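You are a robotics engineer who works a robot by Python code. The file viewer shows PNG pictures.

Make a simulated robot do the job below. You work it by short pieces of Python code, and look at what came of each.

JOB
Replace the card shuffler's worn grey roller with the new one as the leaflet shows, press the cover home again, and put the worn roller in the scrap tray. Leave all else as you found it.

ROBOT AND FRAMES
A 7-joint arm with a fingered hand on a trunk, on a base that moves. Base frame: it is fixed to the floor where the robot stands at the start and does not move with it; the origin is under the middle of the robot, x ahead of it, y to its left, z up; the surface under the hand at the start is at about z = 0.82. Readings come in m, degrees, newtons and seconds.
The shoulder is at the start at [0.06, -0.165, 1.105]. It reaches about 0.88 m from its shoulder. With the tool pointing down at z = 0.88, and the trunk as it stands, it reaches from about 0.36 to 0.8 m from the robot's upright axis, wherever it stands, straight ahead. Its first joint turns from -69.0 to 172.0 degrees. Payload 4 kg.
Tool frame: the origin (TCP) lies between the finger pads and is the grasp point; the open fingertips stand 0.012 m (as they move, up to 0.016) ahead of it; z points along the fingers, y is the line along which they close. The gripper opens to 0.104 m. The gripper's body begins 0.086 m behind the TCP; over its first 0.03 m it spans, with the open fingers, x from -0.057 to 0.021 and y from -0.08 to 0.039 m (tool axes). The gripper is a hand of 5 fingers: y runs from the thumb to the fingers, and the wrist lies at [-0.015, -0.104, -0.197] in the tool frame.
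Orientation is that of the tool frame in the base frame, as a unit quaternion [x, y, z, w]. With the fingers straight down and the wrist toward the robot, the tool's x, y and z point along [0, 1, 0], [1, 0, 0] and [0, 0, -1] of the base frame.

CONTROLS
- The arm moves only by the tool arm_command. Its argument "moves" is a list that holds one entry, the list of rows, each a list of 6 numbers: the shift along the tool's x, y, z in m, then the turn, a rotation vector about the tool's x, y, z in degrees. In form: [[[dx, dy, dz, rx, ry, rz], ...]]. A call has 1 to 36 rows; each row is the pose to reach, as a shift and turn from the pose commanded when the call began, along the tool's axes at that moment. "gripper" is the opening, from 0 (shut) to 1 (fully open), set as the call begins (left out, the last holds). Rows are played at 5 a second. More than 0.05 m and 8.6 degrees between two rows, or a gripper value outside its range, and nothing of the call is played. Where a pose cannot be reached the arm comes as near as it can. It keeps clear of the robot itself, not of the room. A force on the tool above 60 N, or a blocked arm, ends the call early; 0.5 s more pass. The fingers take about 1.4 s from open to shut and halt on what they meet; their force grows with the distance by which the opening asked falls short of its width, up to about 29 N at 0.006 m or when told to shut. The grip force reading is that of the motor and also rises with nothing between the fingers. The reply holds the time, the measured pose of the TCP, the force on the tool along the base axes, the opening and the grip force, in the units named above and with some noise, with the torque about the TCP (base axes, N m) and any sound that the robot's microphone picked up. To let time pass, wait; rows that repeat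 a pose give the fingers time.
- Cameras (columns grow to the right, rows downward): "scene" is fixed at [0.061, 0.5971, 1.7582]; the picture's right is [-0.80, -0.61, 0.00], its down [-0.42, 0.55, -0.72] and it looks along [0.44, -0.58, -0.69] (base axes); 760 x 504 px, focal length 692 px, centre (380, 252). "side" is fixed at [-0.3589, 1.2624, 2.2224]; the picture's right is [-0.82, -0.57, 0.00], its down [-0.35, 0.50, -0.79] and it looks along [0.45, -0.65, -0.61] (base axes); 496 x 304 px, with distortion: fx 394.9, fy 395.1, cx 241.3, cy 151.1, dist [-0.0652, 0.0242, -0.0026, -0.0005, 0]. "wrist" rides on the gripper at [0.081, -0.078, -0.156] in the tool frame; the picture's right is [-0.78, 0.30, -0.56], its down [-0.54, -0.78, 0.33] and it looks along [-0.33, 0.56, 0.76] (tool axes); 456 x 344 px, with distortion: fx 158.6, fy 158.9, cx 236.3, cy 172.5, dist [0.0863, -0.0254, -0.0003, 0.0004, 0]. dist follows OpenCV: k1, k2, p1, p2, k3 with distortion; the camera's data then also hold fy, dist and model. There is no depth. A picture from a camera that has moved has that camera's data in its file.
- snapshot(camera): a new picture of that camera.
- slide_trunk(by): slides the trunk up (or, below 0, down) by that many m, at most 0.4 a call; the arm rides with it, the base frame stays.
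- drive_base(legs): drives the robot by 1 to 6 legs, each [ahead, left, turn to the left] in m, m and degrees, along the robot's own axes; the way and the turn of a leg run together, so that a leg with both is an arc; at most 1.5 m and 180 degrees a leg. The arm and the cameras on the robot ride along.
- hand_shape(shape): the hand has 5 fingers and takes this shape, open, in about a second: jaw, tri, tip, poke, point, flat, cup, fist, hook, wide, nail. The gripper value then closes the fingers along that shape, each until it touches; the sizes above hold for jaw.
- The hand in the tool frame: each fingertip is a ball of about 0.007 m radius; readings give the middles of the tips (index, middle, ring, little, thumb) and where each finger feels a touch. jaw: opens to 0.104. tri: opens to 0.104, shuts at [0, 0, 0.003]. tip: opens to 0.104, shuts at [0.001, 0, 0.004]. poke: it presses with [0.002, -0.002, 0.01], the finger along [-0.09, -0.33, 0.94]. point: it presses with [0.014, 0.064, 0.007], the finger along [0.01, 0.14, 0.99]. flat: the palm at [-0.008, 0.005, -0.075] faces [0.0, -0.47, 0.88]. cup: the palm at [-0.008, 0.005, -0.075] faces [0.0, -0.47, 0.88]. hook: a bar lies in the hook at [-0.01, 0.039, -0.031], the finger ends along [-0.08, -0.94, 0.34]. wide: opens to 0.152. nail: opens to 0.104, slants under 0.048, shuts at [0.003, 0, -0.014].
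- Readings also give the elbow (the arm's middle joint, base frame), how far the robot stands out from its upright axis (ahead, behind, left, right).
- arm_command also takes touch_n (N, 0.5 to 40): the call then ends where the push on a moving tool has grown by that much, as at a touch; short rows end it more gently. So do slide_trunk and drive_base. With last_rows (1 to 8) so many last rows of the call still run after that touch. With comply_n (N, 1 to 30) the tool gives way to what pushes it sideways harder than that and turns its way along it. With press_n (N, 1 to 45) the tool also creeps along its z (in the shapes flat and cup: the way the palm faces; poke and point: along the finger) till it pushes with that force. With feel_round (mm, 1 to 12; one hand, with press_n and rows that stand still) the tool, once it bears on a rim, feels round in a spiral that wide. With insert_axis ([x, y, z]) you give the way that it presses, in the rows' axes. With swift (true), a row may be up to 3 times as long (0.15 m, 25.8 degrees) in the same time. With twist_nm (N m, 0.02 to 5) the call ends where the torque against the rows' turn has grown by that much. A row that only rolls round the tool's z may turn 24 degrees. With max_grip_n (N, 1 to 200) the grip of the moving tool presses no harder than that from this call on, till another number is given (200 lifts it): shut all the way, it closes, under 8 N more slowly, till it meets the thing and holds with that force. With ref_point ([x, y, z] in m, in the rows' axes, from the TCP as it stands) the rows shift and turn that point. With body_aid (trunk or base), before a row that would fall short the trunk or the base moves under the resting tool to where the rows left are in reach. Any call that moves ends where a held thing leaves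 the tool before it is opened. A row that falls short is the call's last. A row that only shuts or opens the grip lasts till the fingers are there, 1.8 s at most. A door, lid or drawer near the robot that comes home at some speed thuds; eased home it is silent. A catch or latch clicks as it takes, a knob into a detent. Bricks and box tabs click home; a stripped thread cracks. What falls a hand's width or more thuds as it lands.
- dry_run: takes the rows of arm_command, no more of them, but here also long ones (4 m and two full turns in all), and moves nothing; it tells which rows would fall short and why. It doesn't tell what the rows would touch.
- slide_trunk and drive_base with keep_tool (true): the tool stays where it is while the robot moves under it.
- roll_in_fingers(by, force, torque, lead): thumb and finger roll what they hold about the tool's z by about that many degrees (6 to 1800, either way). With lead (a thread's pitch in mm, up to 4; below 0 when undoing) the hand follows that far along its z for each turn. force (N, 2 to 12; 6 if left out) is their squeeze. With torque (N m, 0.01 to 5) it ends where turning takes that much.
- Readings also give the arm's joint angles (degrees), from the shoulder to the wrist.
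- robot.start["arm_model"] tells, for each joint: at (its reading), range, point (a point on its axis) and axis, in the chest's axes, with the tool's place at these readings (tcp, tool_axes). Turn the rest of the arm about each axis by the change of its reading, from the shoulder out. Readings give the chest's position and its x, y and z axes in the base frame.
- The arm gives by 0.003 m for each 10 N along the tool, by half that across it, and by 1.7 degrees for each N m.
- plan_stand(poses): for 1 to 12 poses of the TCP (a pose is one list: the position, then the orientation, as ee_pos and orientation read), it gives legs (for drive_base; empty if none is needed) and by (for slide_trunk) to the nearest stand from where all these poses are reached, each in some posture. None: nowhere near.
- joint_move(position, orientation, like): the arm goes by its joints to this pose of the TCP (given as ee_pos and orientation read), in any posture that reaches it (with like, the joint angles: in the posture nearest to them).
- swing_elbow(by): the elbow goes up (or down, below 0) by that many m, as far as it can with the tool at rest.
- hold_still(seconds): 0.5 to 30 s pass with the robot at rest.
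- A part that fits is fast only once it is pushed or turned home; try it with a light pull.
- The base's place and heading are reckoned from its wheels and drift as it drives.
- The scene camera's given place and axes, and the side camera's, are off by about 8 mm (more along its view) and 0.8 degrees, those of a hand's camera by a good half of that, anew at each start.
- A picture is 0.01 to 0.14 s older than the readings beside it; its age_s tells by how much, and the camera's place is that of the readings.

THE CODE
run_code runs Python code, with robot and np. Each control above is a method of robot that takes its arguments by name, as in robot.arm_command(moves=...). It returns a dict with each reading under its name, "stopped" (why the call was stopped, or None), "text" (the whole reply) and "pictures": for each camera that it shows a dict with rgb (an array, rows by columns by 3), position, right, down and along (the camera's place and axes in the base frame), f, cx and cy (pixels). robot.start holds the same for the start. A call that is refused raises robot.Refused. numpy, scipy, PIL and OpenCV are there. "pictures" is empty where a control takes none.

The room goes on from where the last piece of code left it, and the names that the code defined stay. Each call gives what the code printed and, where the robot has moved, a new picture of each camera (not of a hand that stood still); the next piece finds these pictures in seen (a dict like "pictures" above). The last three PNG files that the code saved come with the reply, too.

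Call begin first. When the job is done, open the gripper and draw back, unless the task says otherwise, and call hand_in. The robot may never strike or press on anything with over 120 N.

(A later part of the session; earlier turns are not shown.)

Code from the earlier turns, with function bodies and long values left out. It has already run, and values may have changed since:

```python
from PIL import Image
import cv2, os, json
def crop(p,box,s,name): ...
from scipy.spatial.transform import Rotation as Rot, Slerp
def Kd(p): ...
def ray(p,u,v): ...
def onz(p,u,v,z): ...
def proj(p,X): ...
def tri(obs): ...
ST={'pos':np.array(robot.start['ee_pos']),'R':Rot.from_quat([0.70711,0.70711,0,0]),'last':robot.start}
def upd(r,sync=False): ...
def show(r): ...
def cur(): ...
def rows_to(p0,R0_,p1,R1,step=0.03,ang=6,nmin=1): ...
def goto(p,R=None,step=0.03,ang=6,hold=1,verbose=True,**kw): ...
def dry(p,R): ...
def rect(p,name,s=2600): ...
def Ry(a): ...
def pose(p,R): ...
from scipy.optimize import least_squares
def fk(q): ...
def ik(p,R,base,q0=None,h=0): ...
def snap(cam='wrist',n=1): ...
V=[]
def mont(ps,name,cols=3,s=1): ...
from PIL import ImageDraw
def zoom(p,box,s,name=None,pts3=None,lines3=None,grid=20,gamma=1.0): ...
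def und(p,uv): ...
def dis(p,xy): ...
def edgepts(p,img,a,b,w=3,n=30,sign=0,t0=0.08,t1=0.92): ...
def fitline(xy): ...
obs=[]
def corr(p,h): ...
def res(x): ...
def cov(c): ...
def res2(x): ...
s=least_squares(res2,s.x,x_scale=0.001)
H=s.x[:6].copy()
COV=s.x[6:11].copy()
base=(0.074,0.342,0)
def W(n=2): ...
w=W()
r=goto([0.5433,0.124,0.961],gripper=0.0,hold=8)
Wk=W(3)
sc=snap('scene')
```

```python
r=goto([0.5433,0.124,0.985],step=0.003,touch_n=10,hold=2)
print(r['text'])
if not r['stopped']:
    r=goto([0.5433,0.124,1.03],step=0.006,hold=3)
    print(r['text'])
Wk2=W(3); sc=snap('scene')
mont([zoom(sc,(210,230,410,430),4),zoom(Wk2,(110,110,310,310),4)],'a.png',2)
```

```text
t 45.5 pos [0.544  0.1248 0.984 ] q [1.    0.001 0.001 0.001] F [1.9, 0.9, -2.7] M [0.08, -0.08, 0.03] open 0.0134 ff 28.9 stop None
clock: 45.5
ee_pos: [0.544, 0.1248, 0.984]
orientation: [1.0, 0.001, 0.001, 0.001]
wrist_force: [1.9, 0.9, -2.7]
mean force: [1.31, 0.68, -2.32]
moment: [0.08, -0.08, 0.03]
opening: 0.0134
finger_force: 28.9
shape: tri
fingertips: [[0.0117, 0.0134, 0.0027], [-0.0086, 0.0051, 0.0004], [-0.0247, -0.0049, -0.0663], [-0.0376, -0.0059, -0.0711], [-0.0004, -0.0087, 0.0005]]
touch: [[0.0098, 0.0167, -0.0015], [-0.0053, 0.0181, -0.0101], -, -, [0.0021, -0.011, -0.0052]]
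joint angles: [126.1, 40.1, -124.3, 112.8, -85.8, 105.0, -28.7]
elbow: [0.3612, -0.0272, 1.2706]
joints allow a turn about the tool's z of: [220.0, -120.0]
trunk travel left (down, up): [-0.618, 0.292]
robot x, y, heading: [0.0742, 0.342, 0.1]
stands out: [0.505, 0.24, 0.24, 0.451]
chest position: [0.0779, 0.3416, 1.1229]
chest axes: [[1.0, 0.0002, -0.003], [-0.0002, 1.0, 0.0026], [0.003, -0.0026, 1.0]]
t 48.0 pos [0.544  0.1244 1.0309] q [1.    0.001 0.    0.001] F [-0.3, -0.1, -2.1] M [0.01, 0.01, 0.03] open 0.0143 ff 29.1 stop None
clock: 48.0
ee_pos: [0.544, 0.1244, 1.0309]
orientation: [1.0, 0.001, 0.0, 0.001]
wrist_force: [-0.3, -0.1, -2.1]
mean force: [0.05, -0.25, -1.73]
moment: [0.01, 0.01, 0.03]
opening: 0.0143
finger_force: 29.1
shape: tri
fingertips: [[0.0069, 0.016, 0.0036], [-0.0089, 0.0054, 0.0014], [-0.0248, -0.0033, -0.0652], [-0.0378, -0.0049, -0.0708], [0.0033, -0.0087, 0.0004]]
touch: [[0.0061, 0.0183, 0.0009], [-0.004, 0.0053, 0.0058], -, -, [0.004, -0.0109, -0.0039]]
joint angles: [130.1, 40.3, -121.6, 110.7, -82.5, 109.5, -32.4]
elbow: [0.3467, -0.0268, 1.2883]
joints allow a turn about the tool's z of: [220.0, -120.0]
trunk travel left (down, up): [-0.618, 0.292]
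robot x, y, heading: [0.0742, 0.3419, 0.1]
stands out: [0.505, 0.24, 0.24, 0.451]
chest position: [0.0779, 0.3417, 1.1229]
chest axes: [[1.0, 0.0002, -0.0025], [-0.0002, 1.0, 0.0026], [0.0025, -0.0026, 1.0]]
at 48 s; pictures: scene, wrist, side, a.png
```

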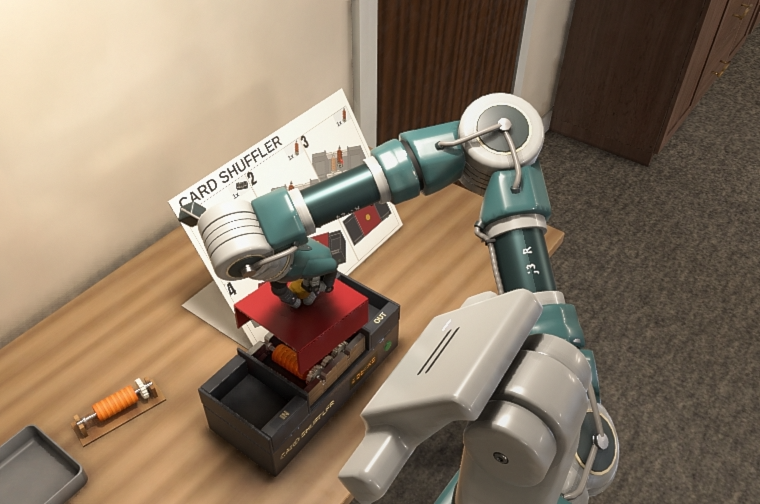

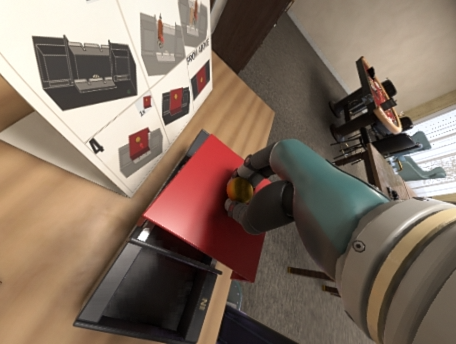

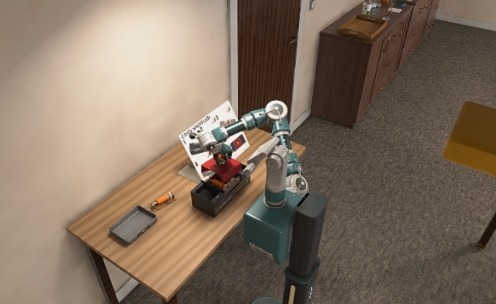

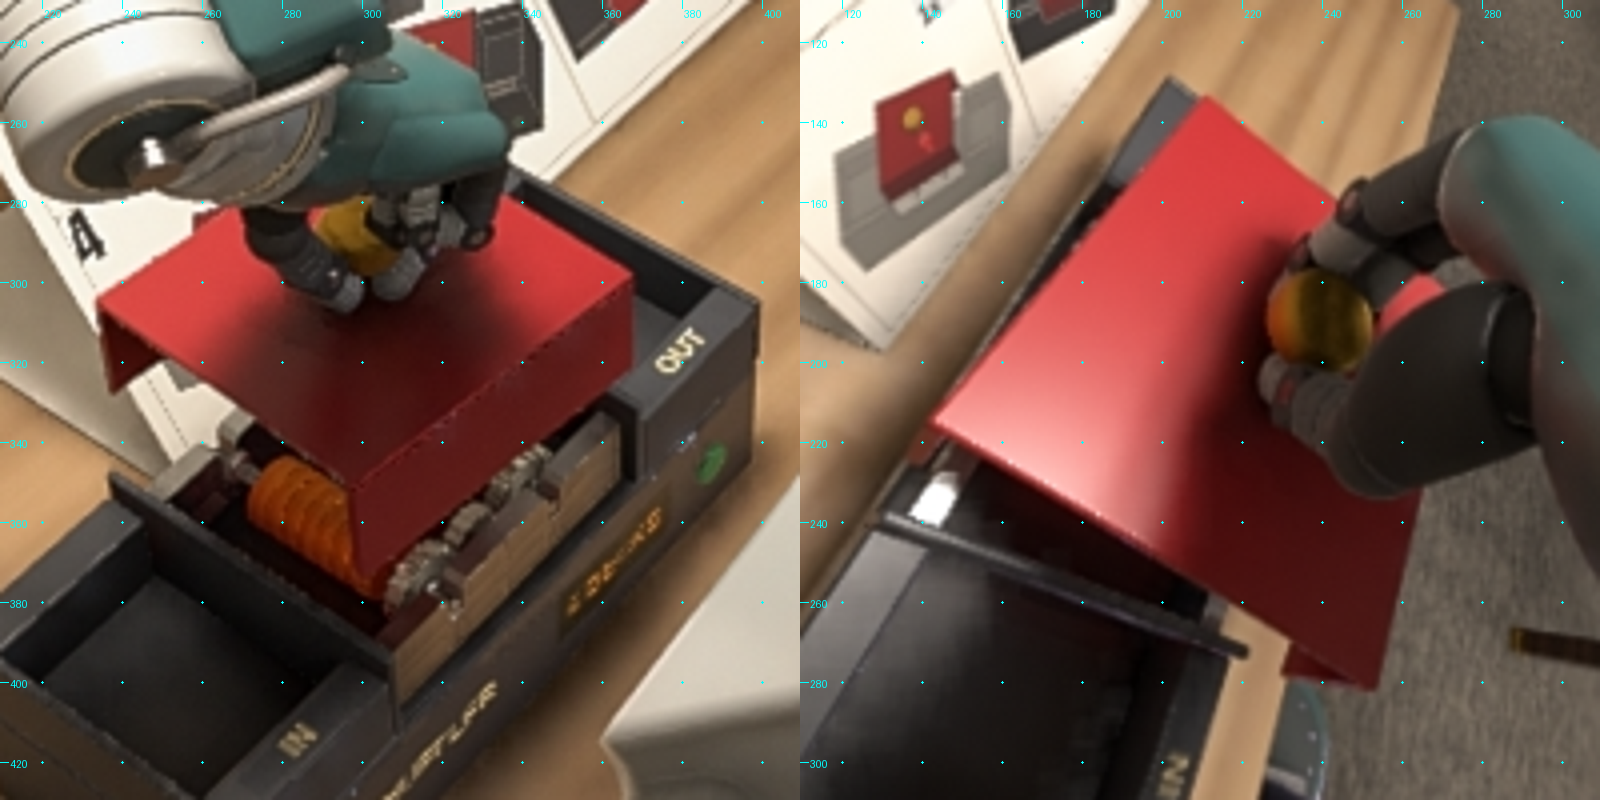

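```python
r=goto([0.515,-0.18,1.035],Ry(-85),step=0.015,hold=1)
r=goto([0.515,-0.18,0.91],step=0.012,touch_n=4,hold=2)
print(r['text'])
```

```text
t 52.7 pos [ 0.5166 -0.1779  1.0368] q [0.999 0.045 0.    0.004] F [0.0, 0.0, -1.7] M [0.02, 0.0, 0.0] open 0.0149 ff 28.8 stop None
t 58.2 pos [ 0.5164 -0.1805  0.9129] q [ 0.999  0.045 -0.003  0.003] F [-0.3, 0.3, -1.1] M [0.03, 0.02, 0.0] open 0.0148 ff 28.3 stop None
clock: 58.2
ee_pos: [0.5164, -0.1805, 0.9129]
orientation: [0.999, 0.045, -0.003, 0.003]
wrist_force: [-0.3, 0.3, -1.1]
mean force: [-0.09, 0.02, -2.13]
moment: [0.03, 0.02, 0.0]
opening: 0.0148
finger_force: 28.3
shape: tri
fingertips: [[0.008, 0.0148, 0.0026], [-0.0106, 0.0054, 0.0023], [-0.0248, -0.0033, -0.0652], [-0.0378, -0.0049, -0.0708], [-0.0004, -0.0092, -0.0004]]
touch: [[0.0064, 0.017, 0.0002], [-0.0063, 0.0059, 0.0045], -, -, [0.0021, -0.0113, -0.0038]]
joint angles: [122.7, 84.2, -126.8, 104.3, -124.4, 94.6, -76.1]
elbow: [0.1811, -0.1579, 1.1381]
joints allow a turn about the tool's z of: [270.0, -70.0]
trunk travel left (down, up): [-0.618, 0.292]
robot x, y, heading: [0.0742, 0.342, 0.1]
stands out: [0.471, 0.24, 0.24, 0.575]
chest position: [0.0752, 0.3405, 1.1206]
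chest axes: [[1.0, 0.0001, -0.0017], [-0.0001, 1.0, 0.0043], [0.0017, -0.0043, 1.0]]
at 58 s; pictures: scene, wrist, side
```

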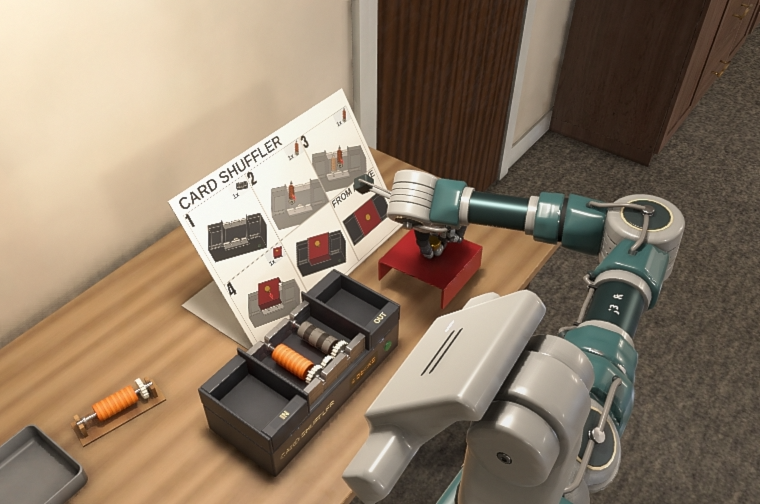

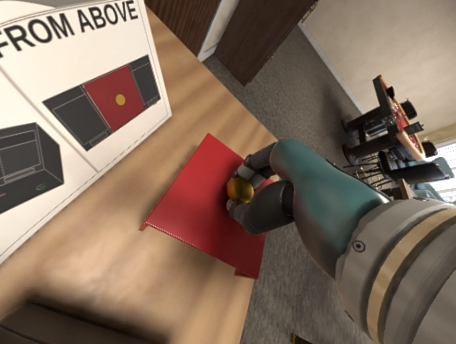

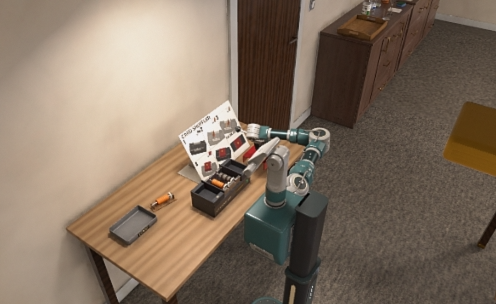

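```python
r=goto([0.515,-0.18,0.855],step=0.002,touch_n=3,hold=0)
r=robot.hold_still(seconds=0.6); ST['last']=r; print(r['text'])
S2=snap('scene',3)
zoom(S2,(230,280,380,420),7,'a.png',grid=10)
```

```text
t 62.2 pos [ 0.516  -0.1801  0.8817] q [0.999 0.044 0.001 0.007] F [-0.1, -0.5, -1.1] M [-0.13, -0.08, 0.0] open 0.0149 ff 28.6 stop stopped in row 17: the force on the tool changed by as much as was asked; the commanded pose now lies on the row's line, as far along as the tool got
clock: 62.8
ee_pos: [0.5159, -0.1797, 0.8819]
orientation: [0.999, 0.045, -0.001, 0.004]
wrist_force: [0.4, -0.8, 0.3]
mean force: [0.6, -0.58, -0.53]
moment: [-0.11, -0.15, -0.02]
opening: 0.0149
finger_force: 28.8
shape: tri
fingertips: [[0.008, 0.0148, 0.0026], [-0.0106, 0.0054, 0.0023], [-0.0248, -0.0033, -0.0652], [-0.0378, -0.0049, -0.0708], [-0.0004, -0.0092, -0.0004]]
touch: [[0.0062, 0.0158, 0.002], [-0.0056, 0.0046, 0.0042], -, -, [0.0011, -0.0104, -0.0041]]
joint angles: [118.8, 83.8, -128.0, 104.2, -125.7, 90.8, -72.8]
elbow: [0.1848, -0.1562, 1.1328]
trunk travel left (down, up): [-0.616, 0.294]
robot x, y, heading: [0.0742, 0.3419, 0.1]
stands out: [0.47, 0.24, 0.24, 0.574]
chest position: [0.0751, 0.3406, 1.1206]
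chest axes: [[1.0, 0.0001, -0.0016], [-0.0001, 1.0, 0.0042], [0.0016, -0.0042, 1.0]]
at 63 s; pictures: scene, wrist, side, a.png
```

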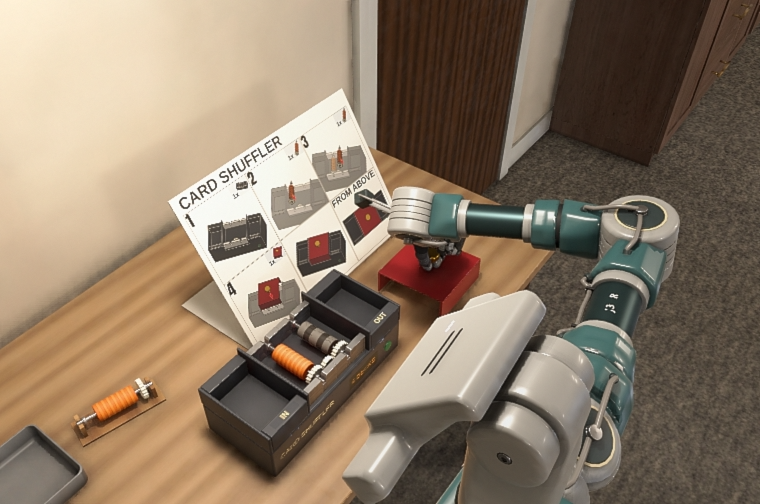

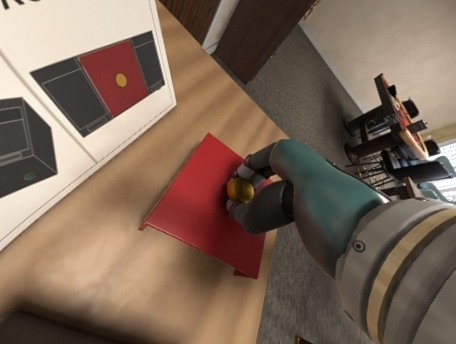

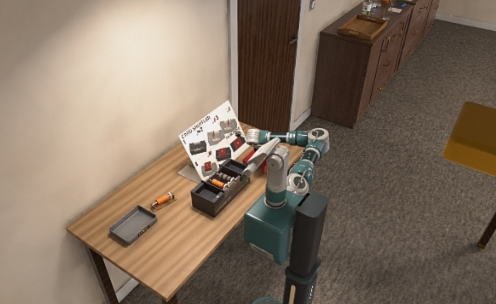

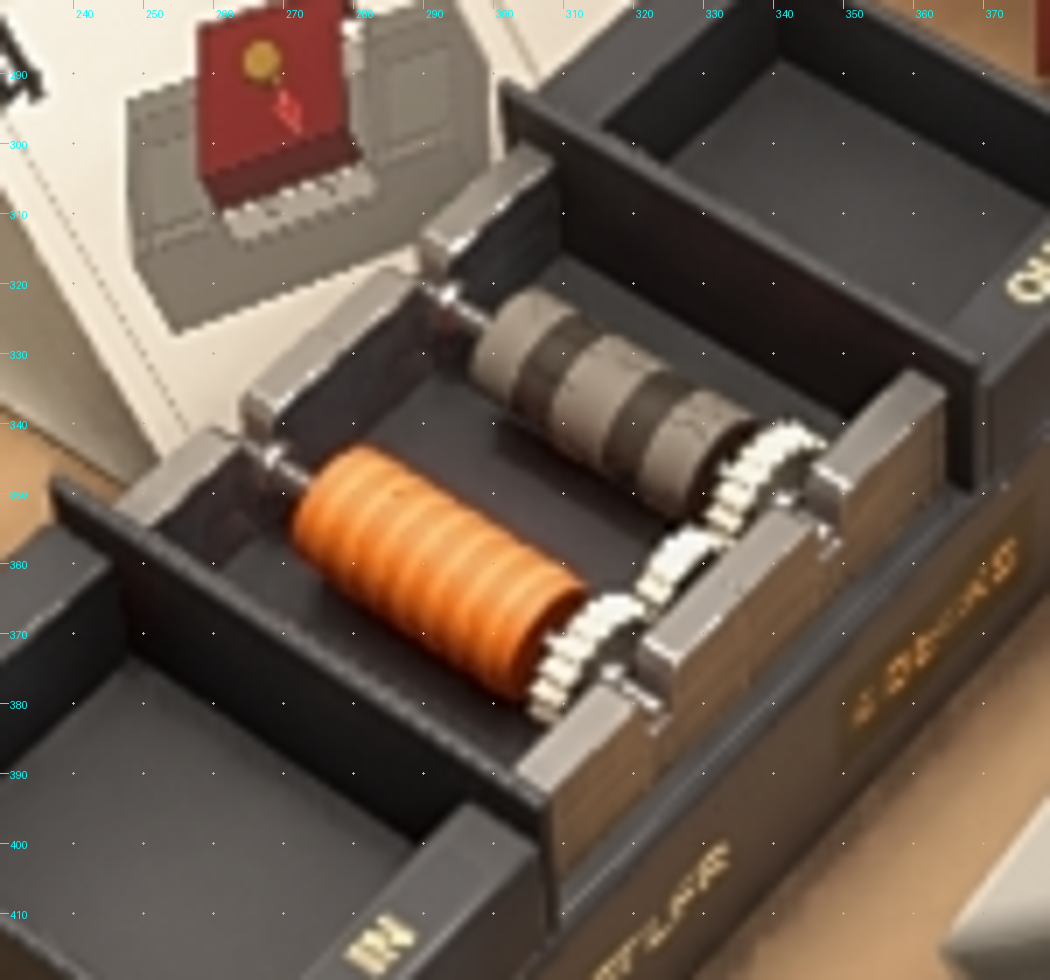

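```python
r=goto([0.5155,-0.18,0.880],Ry(-85),step=0.001,hold=2)
r=goto([0.5155,-0.18,0.880],gripper=0.6,hold=5)
print(r['text'])
r=goto([0.5155,-0.18,0.93],step=0.01,hold=2)
Wc=[W(2)]
r=goto([0.50,-0.19,1.0],step=0.02,hold=3)
Wc.append(W(2))
mont(Wc,'a.png',2,2)
```

```text
t 63.6 pos [ 0.5168 -0.181   0.882 ] q [ 0.999  0.043  0.002 -0.003] F [0.4, -1.0, 1.8] M [-0.31, -0.3, 0.0] open 0.0148 ff 28.8 stop None
t 66.2 pos [ 0.5157 -0.1798  0.8804] q [ 0.999  0.045 -0.003 -0.007] F [-0.2, 0.1, 0.0] M [0.02, 0.01, 0.01] open 0.062 ff 0.1 stop None
clock: 66.2
ee_pos: [0.5157, -0.1798, 0.8804]
orientation: [0.999, 0.045, -0.003, -0.007]
wrist_force: [-0.2, 0.1, 0.0]
mean force: [0.02, -0.01, 0.14]
moment: [0.02, 0.01, 0.01]
opening: 0.062
finger_force: 0.1
shape: tri
fingertips: [[0.0095, 0.0376, 0.0042], [-0.0095, 0.039, 0.0032], [-0.026, -0.0066, -0.0569], [-0.0354, -0.008, -0.0622], [0.0001, -0.0387, 0.0031]]
joint angles: [118.7, 84.0, -127.7, 103.5, -124.6, 90.3, -73.7]
elbow: [0.1844, -0.1575, 1.1345]
joints allow a turn about the tool's z of: [270.0, -70.0]
trunk travel left (down, up): [-0.616, 0.294]
robot x, y, heading: [0.0742, 0.3419, 0.1]
stands out: [0.47, 0.24, 0.24, 0.597]
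chest position: [0.0751, 0.3407, 1.1206]
chest axes: [[1.0, 0.0001, -0.0015], [-0.0001, 1.0, 0.0041], [0.0015, -0.0041, 1.0]]
t 67.9 pos [ 0.5162 -0.1804  0.9314] q [ 0.999  0.045 -0.002 -0.007] F [0.4, -0.1, 0.6] M [0.01, 0.01, -0.06] open 0.062 ff 0.1 stop None
t 69.4 pos [ 0.5003 -0.1916  1.0011] q [ 0.999  0.044 -0.003 -0.007] F [-0.8, 0.8, -0.1] M [0.02, 0.01, 0.02] open 0.062 ff 0.0 stop None
at 69 s; pictures: scene, wrist, side, a.png
```

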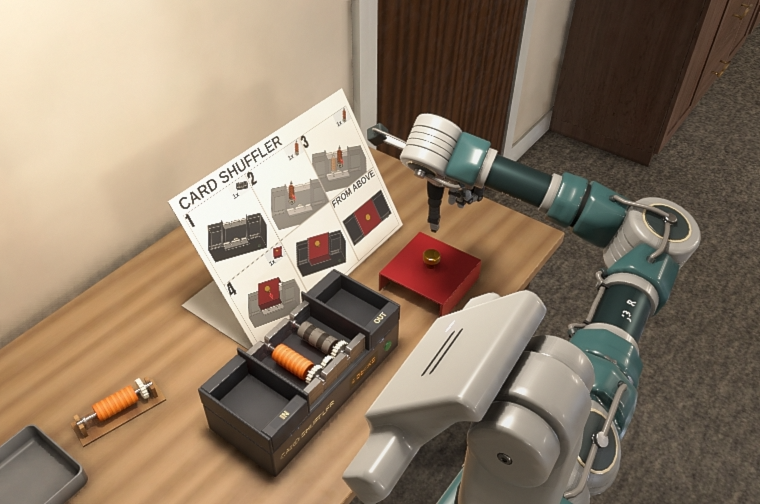

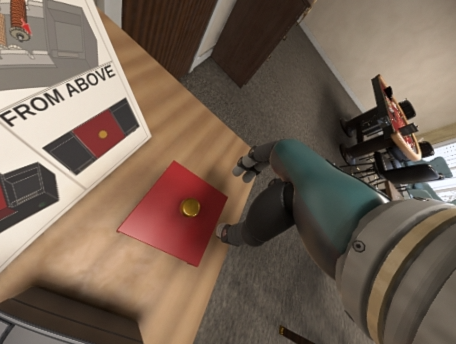

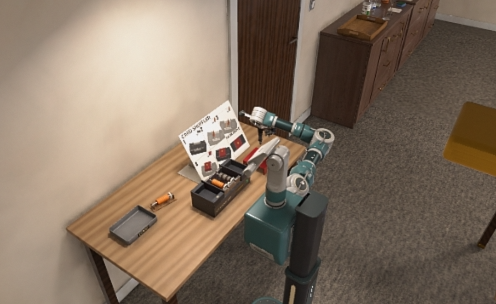

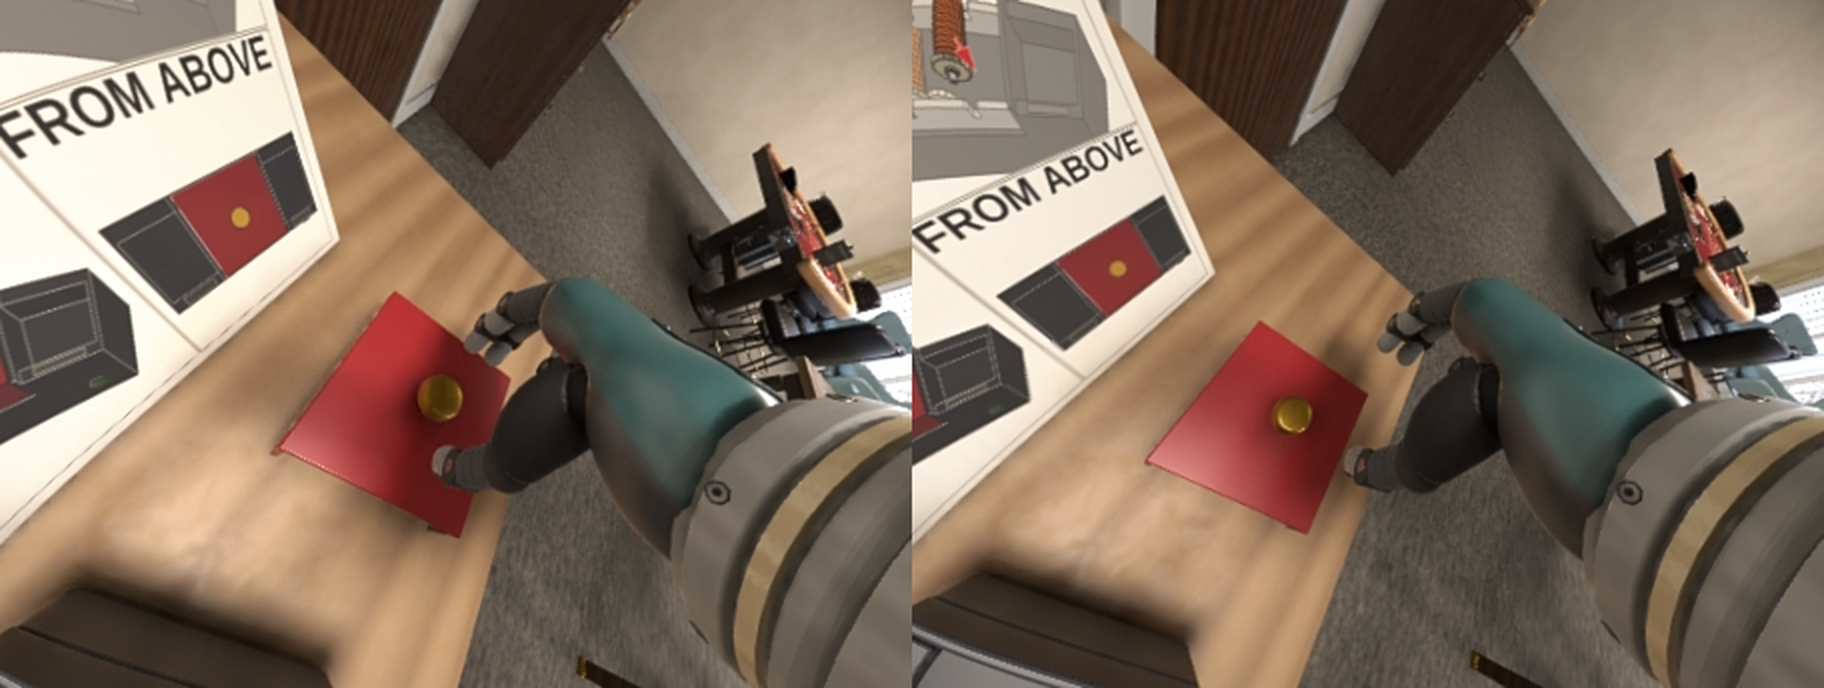

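```python
U=[]
for p,a in [([0.47,0.02,0.985],-90),([0.53,0.03,0.965],-90),([0.46,0.06,0.965],-90),([0.55,0.03,0.965],-45),([0.59,0.01,0.965],0),([0.56,0.06,0.965],0)]:
    r=goto(p,Ry(a),hold=4)
    U.append(snap(n=3))
ims=[]
for p in U:
    p=corr(p,H); c=proj(p,[0.543,0.115,0.91])[0].astype(int)
    ims.append(zoom(p,(c[0]-90,c[1]-85,c[0]+70,c[1]+85),3.6))
mont(ims,'a.png')
```

```text
t 71.9 pos [0.4722 0.0195 0.9884] q [ 1.     0.003 -0.002 -0.005] F [0.7, 0.5, 0.0] M [-0.01, 0.0, 0.0] open 0.062 ff 0.0 stop None
t 73.4 pos [0.5295 0.0288 0.9671] q [ 1.     0.003 -0.002 -0.005] F [0.8, -0.7, -0.7] M [0.03, -0.02, -0.02] open 0.062 ff 0.0 stop None
t 74.9 pos [0.4605 0.058  0.9686] q [ 1.     0.003 -0.002 -0.004] F [0.0, -0.1, -0.5] M [0.0, -0.04, 0.02] open 0.062 ff 0.0 stop None
t 77.5 pos [0.5485 0.0284 0.9683] q [ 0.923  0.385 -0.001 -0.005] F [-0.8, 0.0, -0.2] M [0.0, -0.02, -0.04] open 0.062 ff 0.0 stop None
t 80.0 pos [0.5895 0.0092 0.9674] q [ 0.707  0.707  0.004 -0.007] F [-0.4, 0.5, 0.5] M [-0.05, -0.02, -0.02] open 0.062 ff 0.1 stop None
t 81.3 pos [0.5595 0.0597 0.9675] q [ 0.708  0.706  0.004 -0.007] F [0.2, 0.5, -0.2] M [0.02, 0.02, 0.03] open 0.062 ff 0.0 stop None
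at 81 s; pictures: scene, wrist, side, a.png
```

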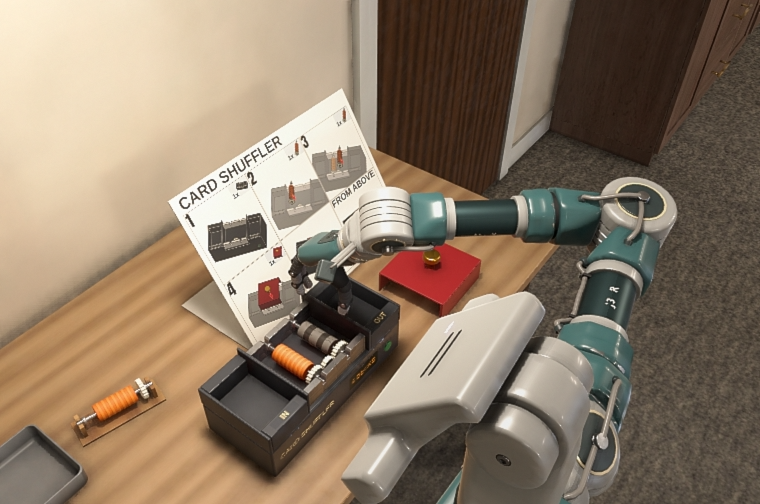

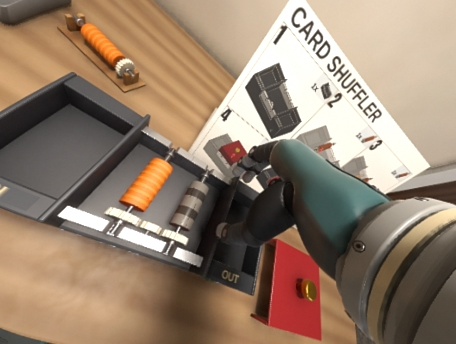

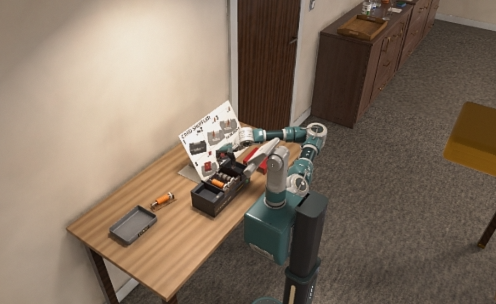

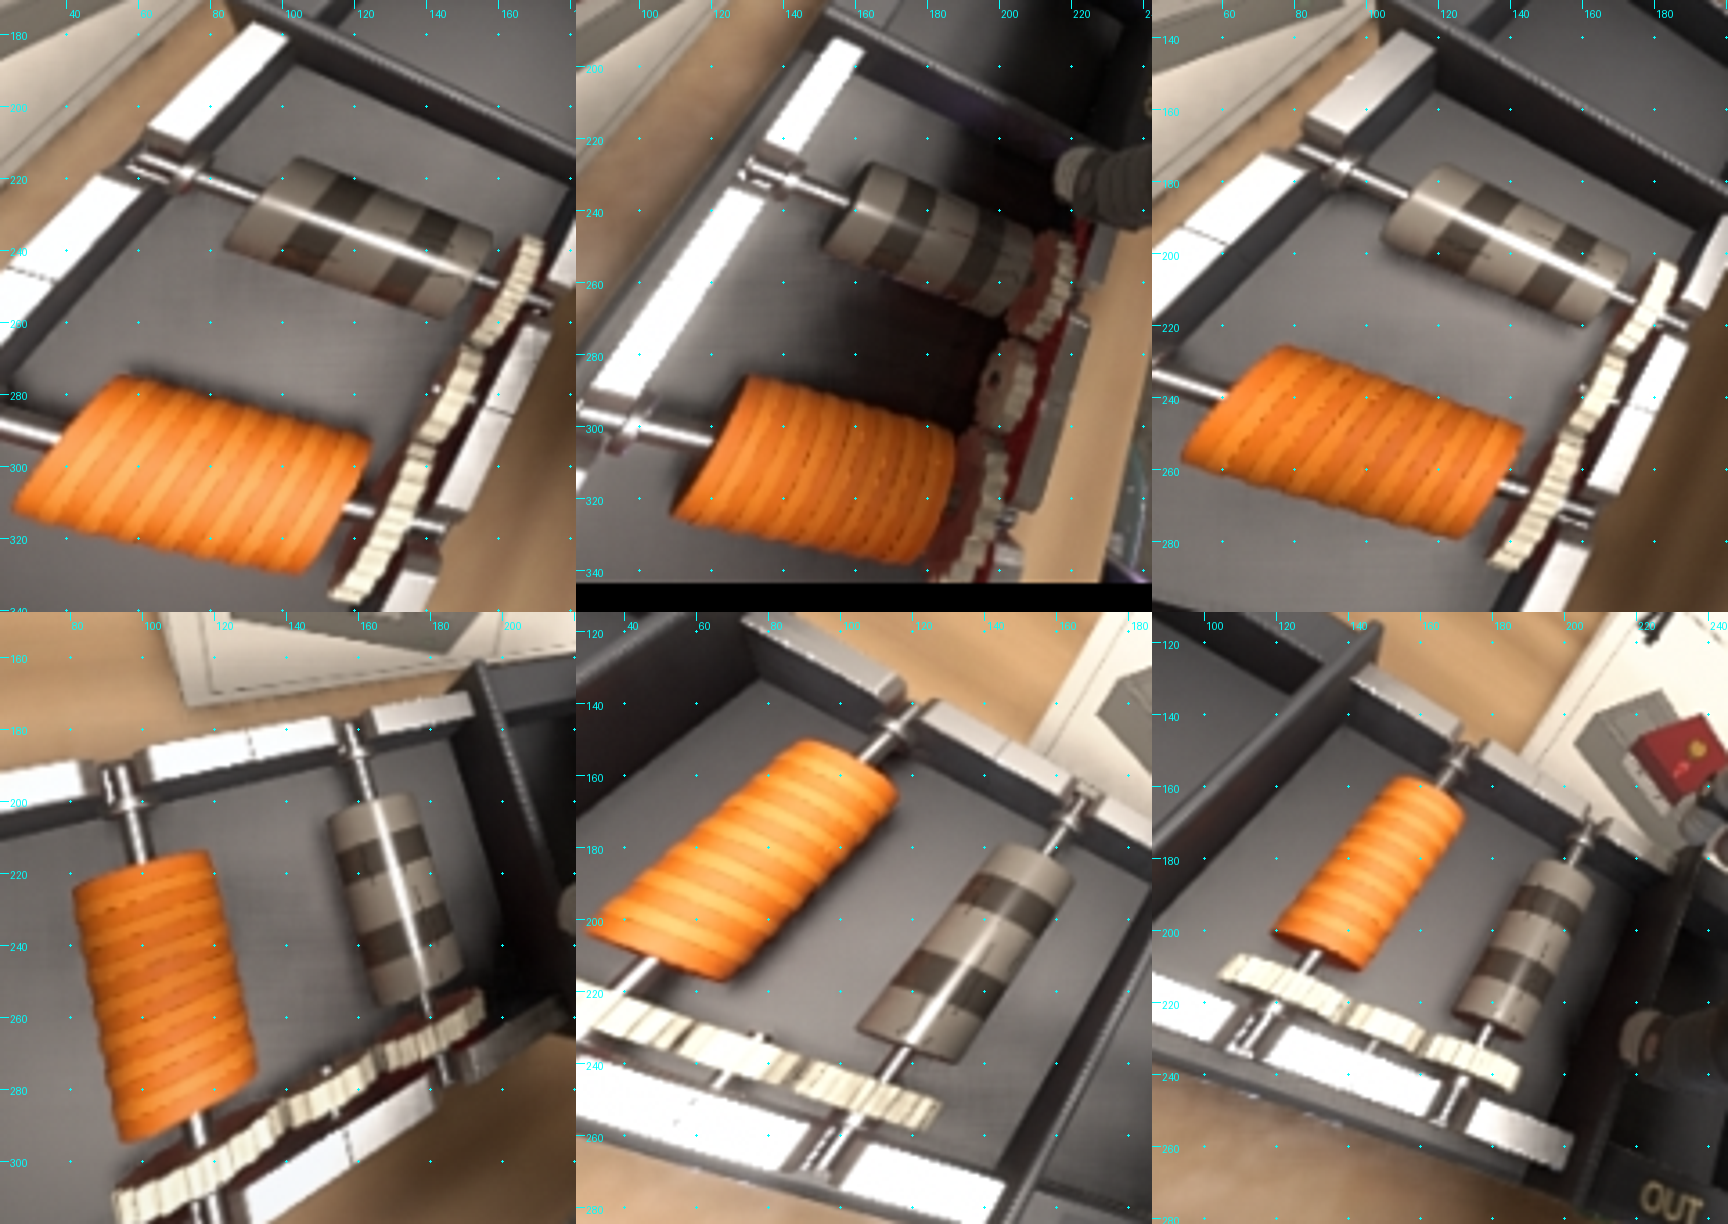

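```python
def ortho(p,xr,yr,z,s=4000,grid=0.01,lines=None):
    xs=np.arange(xr[1],xr[0],-1/s); ys=np.arange(yr[1],yr[0],-1/s)
    Y,X=np.meshgrid(ys,xs); Pt=np.stack([X,Y,np.full_like(X,z)],-1).reshape(-1,3)
    uv=proj(p,Pt).reshape(len(xs),len(ys),2).astype(np.float32)
    im=Image.fromarray(cv2.remap(p['rgb'],uv[...,0],uv[...,1],cv2.INTER_CUBIC)); d=ImageDraw.Draw(im)
    if grid:
        for x in np.arange(np.ceil(xr[0]/grid)*grid,xr[1],grid):
            d.text((0,(xr[1]-x)*s-5),'%d'%round(x*1000),fill=(0,255,255))
            for y in np.arange(np.ceil(yr[0]/grid)*grid,yr[1],grid):
                a,b=(yr[1]-y)*s,(xr[1]-x)*s; d.ellipse([a-1,b-1,a+1,b+1],fill=(0,255,255))
        for y in np.arange(np.ceil(yr[0]/grid)*grid,yr[1],grid):
            d.text(((yr[1]-y)*s-8,0),'%d'%round(y*1000),fill=(0,255,255))
    return np.array(im)
Uc=[corr(p,H) for p in U]
F={'collar':{0:(73,218.5),1:(142,232),2:(93,177),3:(158.5,187),4:(164.5,171),5:(205.5,173)},
'rub_b':{0:(93,225.5),2:(111,185.5),3:(163.5,201),4:(156,184),5:(201,183.5)},
'rub_f':{0:(152.5,247.5),2:(167.5,210),3:(177.5,252),4:(119,235),5:(179,225.5)},
'railRb':{0:(101.5,181.5),1:(162,195),2:(118.5,142.5),3:(192,175)},
'collar2':{1:(96,301),3:(96,202),4:(116,147),5:(171,152.5)}}
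for k,o in F.items(): print(k,*tri([(Uc[i],*uv) for i,uv in o.items()]))
mont([ortho(p,(0.465,0.62),(0.045,0.185),0.912) for p in Uc],'a.png')
```

```text
collar [0.594  0.096  0.9164] [array([-1.3, -0.1]), array([-0.6,  0.5]), array([ 0.6, -1.2]), array([ 0.9, -1.2]), array([-2.5,  0.4]), array([0.2, 0.6])]
rub_b [0.5765 0.0951 0.9131] [array([-0.3, -0.4]), array([ 2. , -0.9]), array([-0.1, -1.4]), array([-1.8, -0.3]), array([-0.4,  0.4])]
rub_f [0.5131 0.0947 0.9137] [array([-0.7, -1. ]), array([0.7, 0.3]), array([ 0.1, -0.9]), array([-2.5,  0.7]), array([0.4, 0.1])]
railRb [0.598  0.0542 0.9227] [array([-0.8, -1.3]), array([-0.1,  0.8]), array([0.8, 0.5]), array([0. , 0.1])]
collar2 [0.5937 0.153  0.9142] [array([ 1.7, -1.9]), array([ 0.7, -2.1]), array([-2.2, -0.9]), array([-0.5,  0.6])]
at 81 s; pictures: a.png
```

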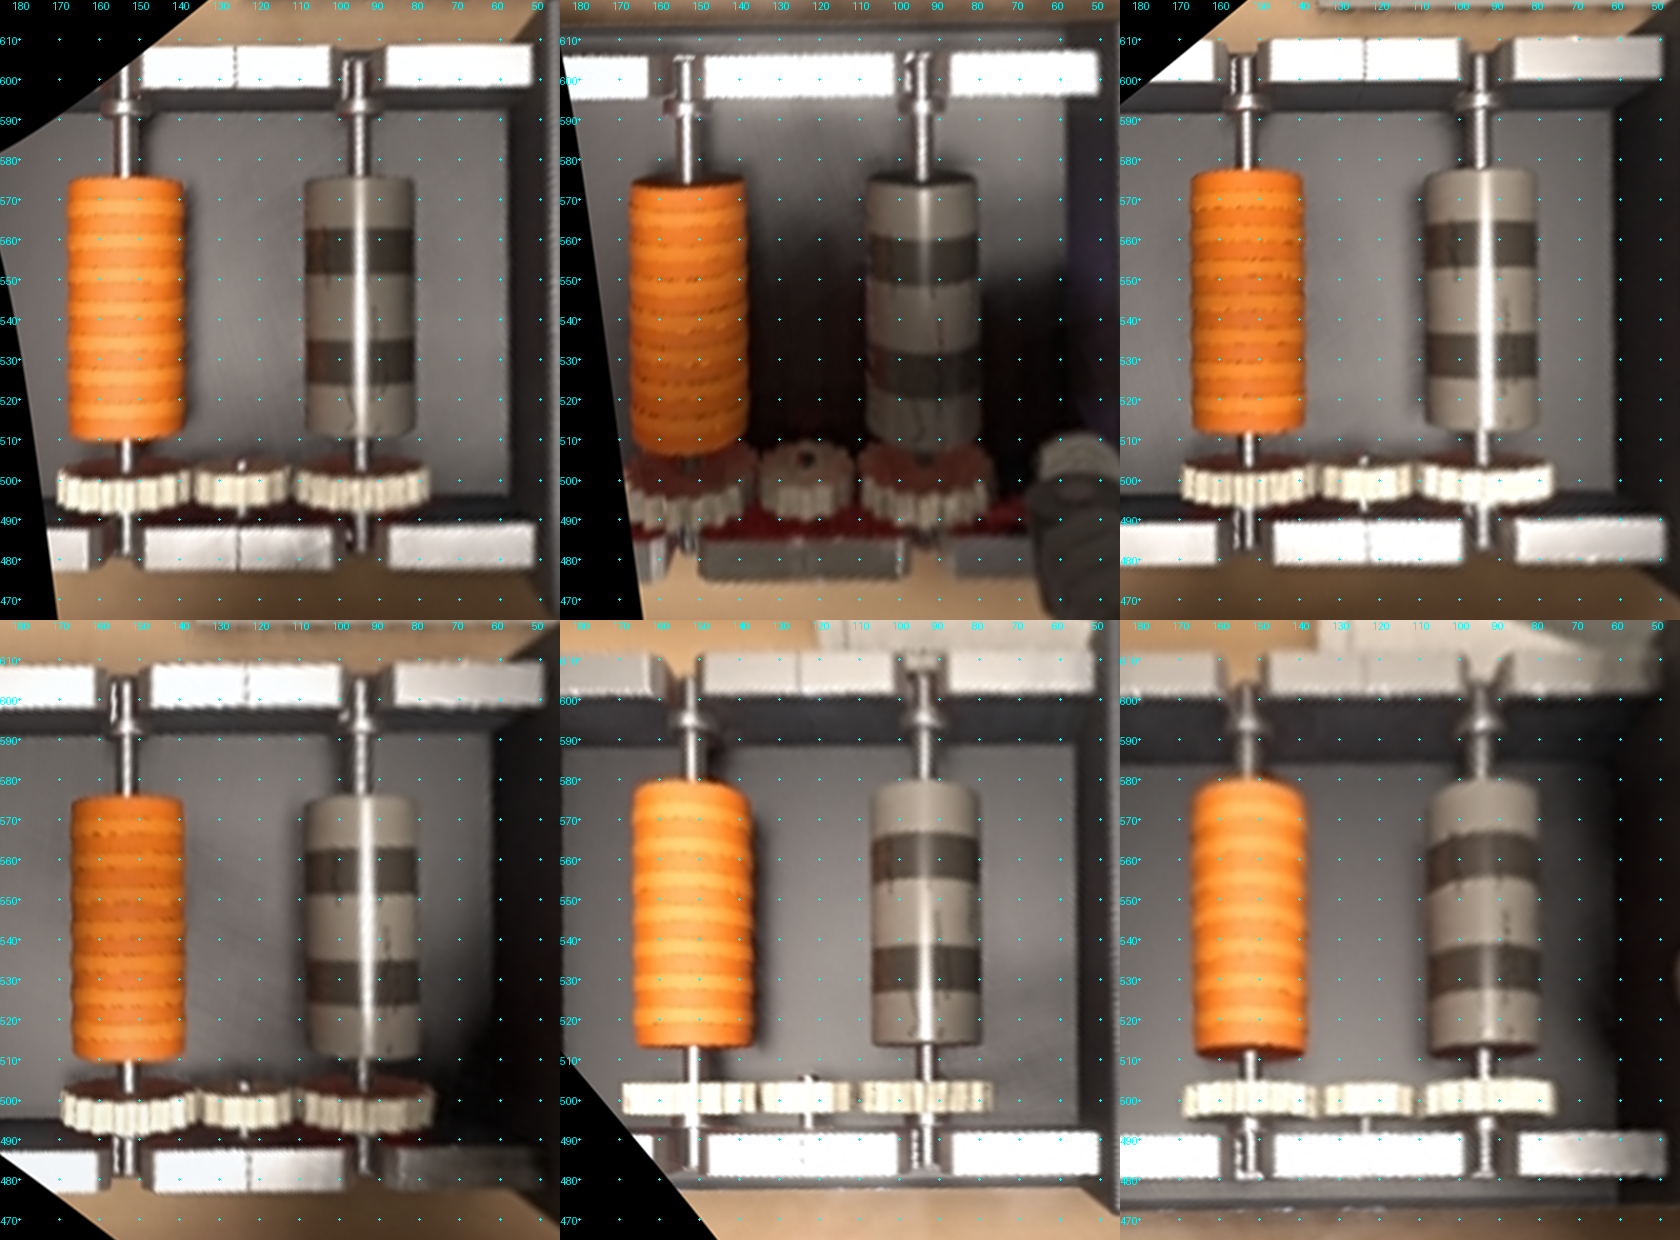

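```python
def sync(n=1):
    r=robot.hold_still(seconds=0.5); ST['last']=r; ST['pos'],ST['R']=cur(); return r
sync()
r=goto([0.52,0.20,1.02],Ry(20),gripper=0.38,hold=3)
print(r['fingertips'])
def orthoT(p,ee,R,x0,yr,zr,s=4000):
    ys=np.arange(yr[0],yr[1],1/s); zs=np.arange(zr[0],zr[1],1/s)
    Y,Z=np.meshgrid(ys,zs); Pt=R.apply(np.stack([np.full_like(Y,x0),Y,Z],-1).reshape(-1,3))+ee
    uv=proj(p,Pt).reshape(len(zs),len(ys),2).astype(np.float32)
    a=(255*(p['rgb']/255.)**0.6).astype(np.uint8)
    im=Image.fromarray(cv2.remap(a,uv[...,0],uv[...,1],cv2.INTER_CUBIC)); d=ImageDraw.Draw(im)
    for y in np.arange(np.ceil(yr[0]*100)/100,yr[1],0.01):
        d.text(((y-yr[0])*s-8,0),'%d'%round(y*1000),fill=(0,255,255))
        for z in np.arange(np.ceil(zr[0]*100)/100,zr[1],0.01):
            a,b=(y-yr[0])*s,(z-zr[0])*s; d.ellipse([a-1,b-1,a+1,b+1],fill=(0,255,255)); d.text((0,b-5),'%d'%round(z*1000),fill=(0,255,255))
    return np.array(im)
w=W(3); sc=snap('scene',3)
R=Rot.from_quat(w['q'])
mont([orthoT(w,w['ee'],R,0.007,(-0.08,0.08),(-0.09,0.03)),orthoT(sc,w['ee']+[0.012,0.003,-0.012],R,0.007,(-0.08,0.08),(-0.09,0.03))],'a.png',2)
```

```text
t 83.7 pos [0.5206 0.2005 1.0192] q [ 0.574  0.819 -0.003 -0.001] F [-0.5, -0.7, -0.4] M [-0.01, 0.03, -0.03] open 0.0396 ff 0.0 stop None
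[[0.0078, 0.0273, 0.0033], [-0.0088, 0.0279, 0.004], [-0.0248, -0.0069, -0.0542], [-0.0359, -0.0076, -0.0607], [0.0005, -0.0276, 0.0025]]
at 84 s; pictures: scene, wrist, side, a.png
```

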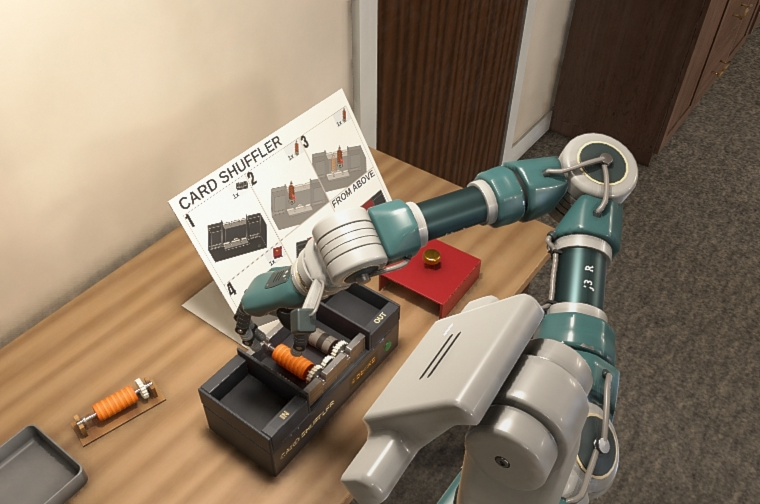

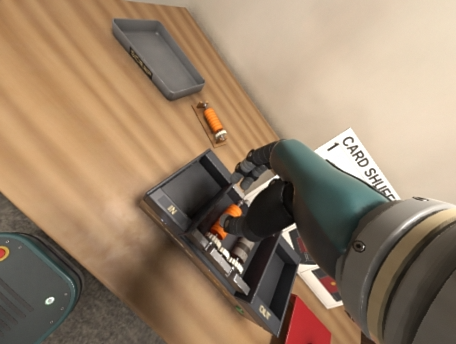

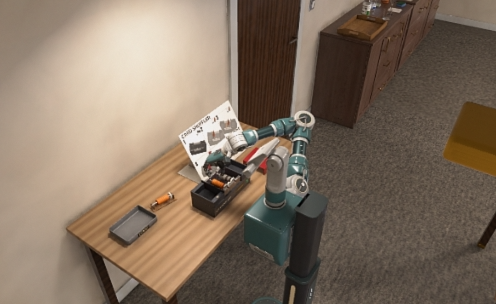

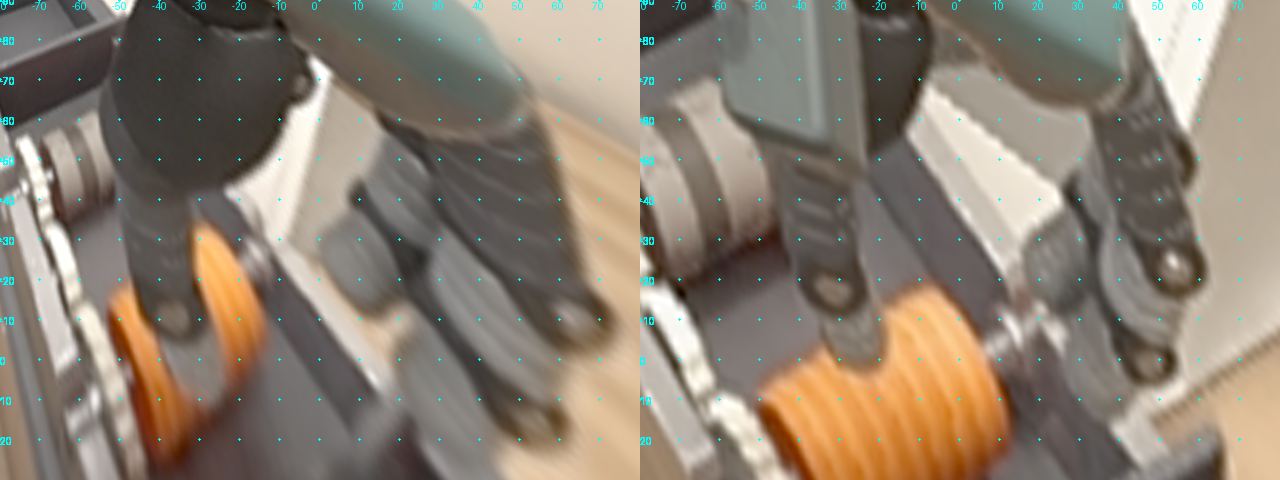

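```python
r=goto([0.52,0.33,1.02],Ry(10),hold=2)
ims=[];SH={}
for sh in ('jaw','tip','nail'):
    r=robot.hand_shape(shape=sh); ST['last']=r
    r=goto(ST['pos'],gripper=0.35,hold=6); print(sh,r['fingertips'])
    w=W(2); sc=snap('scene',2); R=Rot.from_quat(w['q']); SH[sh]=(w,sc)
    ims+=[orthoT(w,w['ee'],R,0.012,(-0.08,0.08),(-0.09,0.03),3500),orthoT(sc,w['ee']+[0.012,0.003,-0.012],R,0.012,(-0.08,0.08),(-0.09,0.03),3500)]
mont(ims,'a.png',2)
```

```text
t 85.4 pos [0.5192 0.3296 1.0207] q [ 0.643  0.766 -0.003  0.001] F [-0.2, 0.8, 0.0] M [0.01, -0.02, 0.0] open 0.0396 ff 0.0 stop None
t 89.0 pos [0.5192 0.3304 1.0205] q [ 0.643  0.766 -0.003  0.001] F [0.1, 0.3, 0.3] M [0.01, -0.03, -0.02] open 0.0352 ff 0.1 stop None
jaw [[0.0056, 0.0255, 0.0032], [-0.0111, 0.0253, 0.0038], [-0.0278, 0.0258, -0.0003], [-0.0428, 0.0282, -0.012], [-0.0005, -0.0264, 0.0028]]
t 93.0 pos [0.5192 0.3303 1.0205] q [ 0.643  0.766 -0.003  0.001] F [0.3, 0.7, -0.1] M [0.03, -0.01, 0.02] open 0.0338 ff 0.0 stop None
tip [[0.0003, 0.0242, 0.0037], [-0.0086, -0.004, -0.0472], [-0.0249, -0.0071, -0.0554], [-0.0361, -0.0076, -0.0611], [0.0006, -0.0263, 0.0024]]
t 96.7 pos [0.5192 0.3304 1.0205] q [ 0.643  0.766 -0.003  0.001] F [-0.7, 0.3, -0.8] M [0.02, 0.01, 0.04] open 0.0358 ff 0.1 stop None
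nail [[0.0018, 0.0252, -0.0138], [-0.0086, -0.004, -0.0472], [-0.0249, -0.0071, -0.0554], [-0.0372, -0.0083, -0.062], [0.001, -0.026, -0.0151]]
at 97 s; pictures: scene, wrist, side, a.png
```

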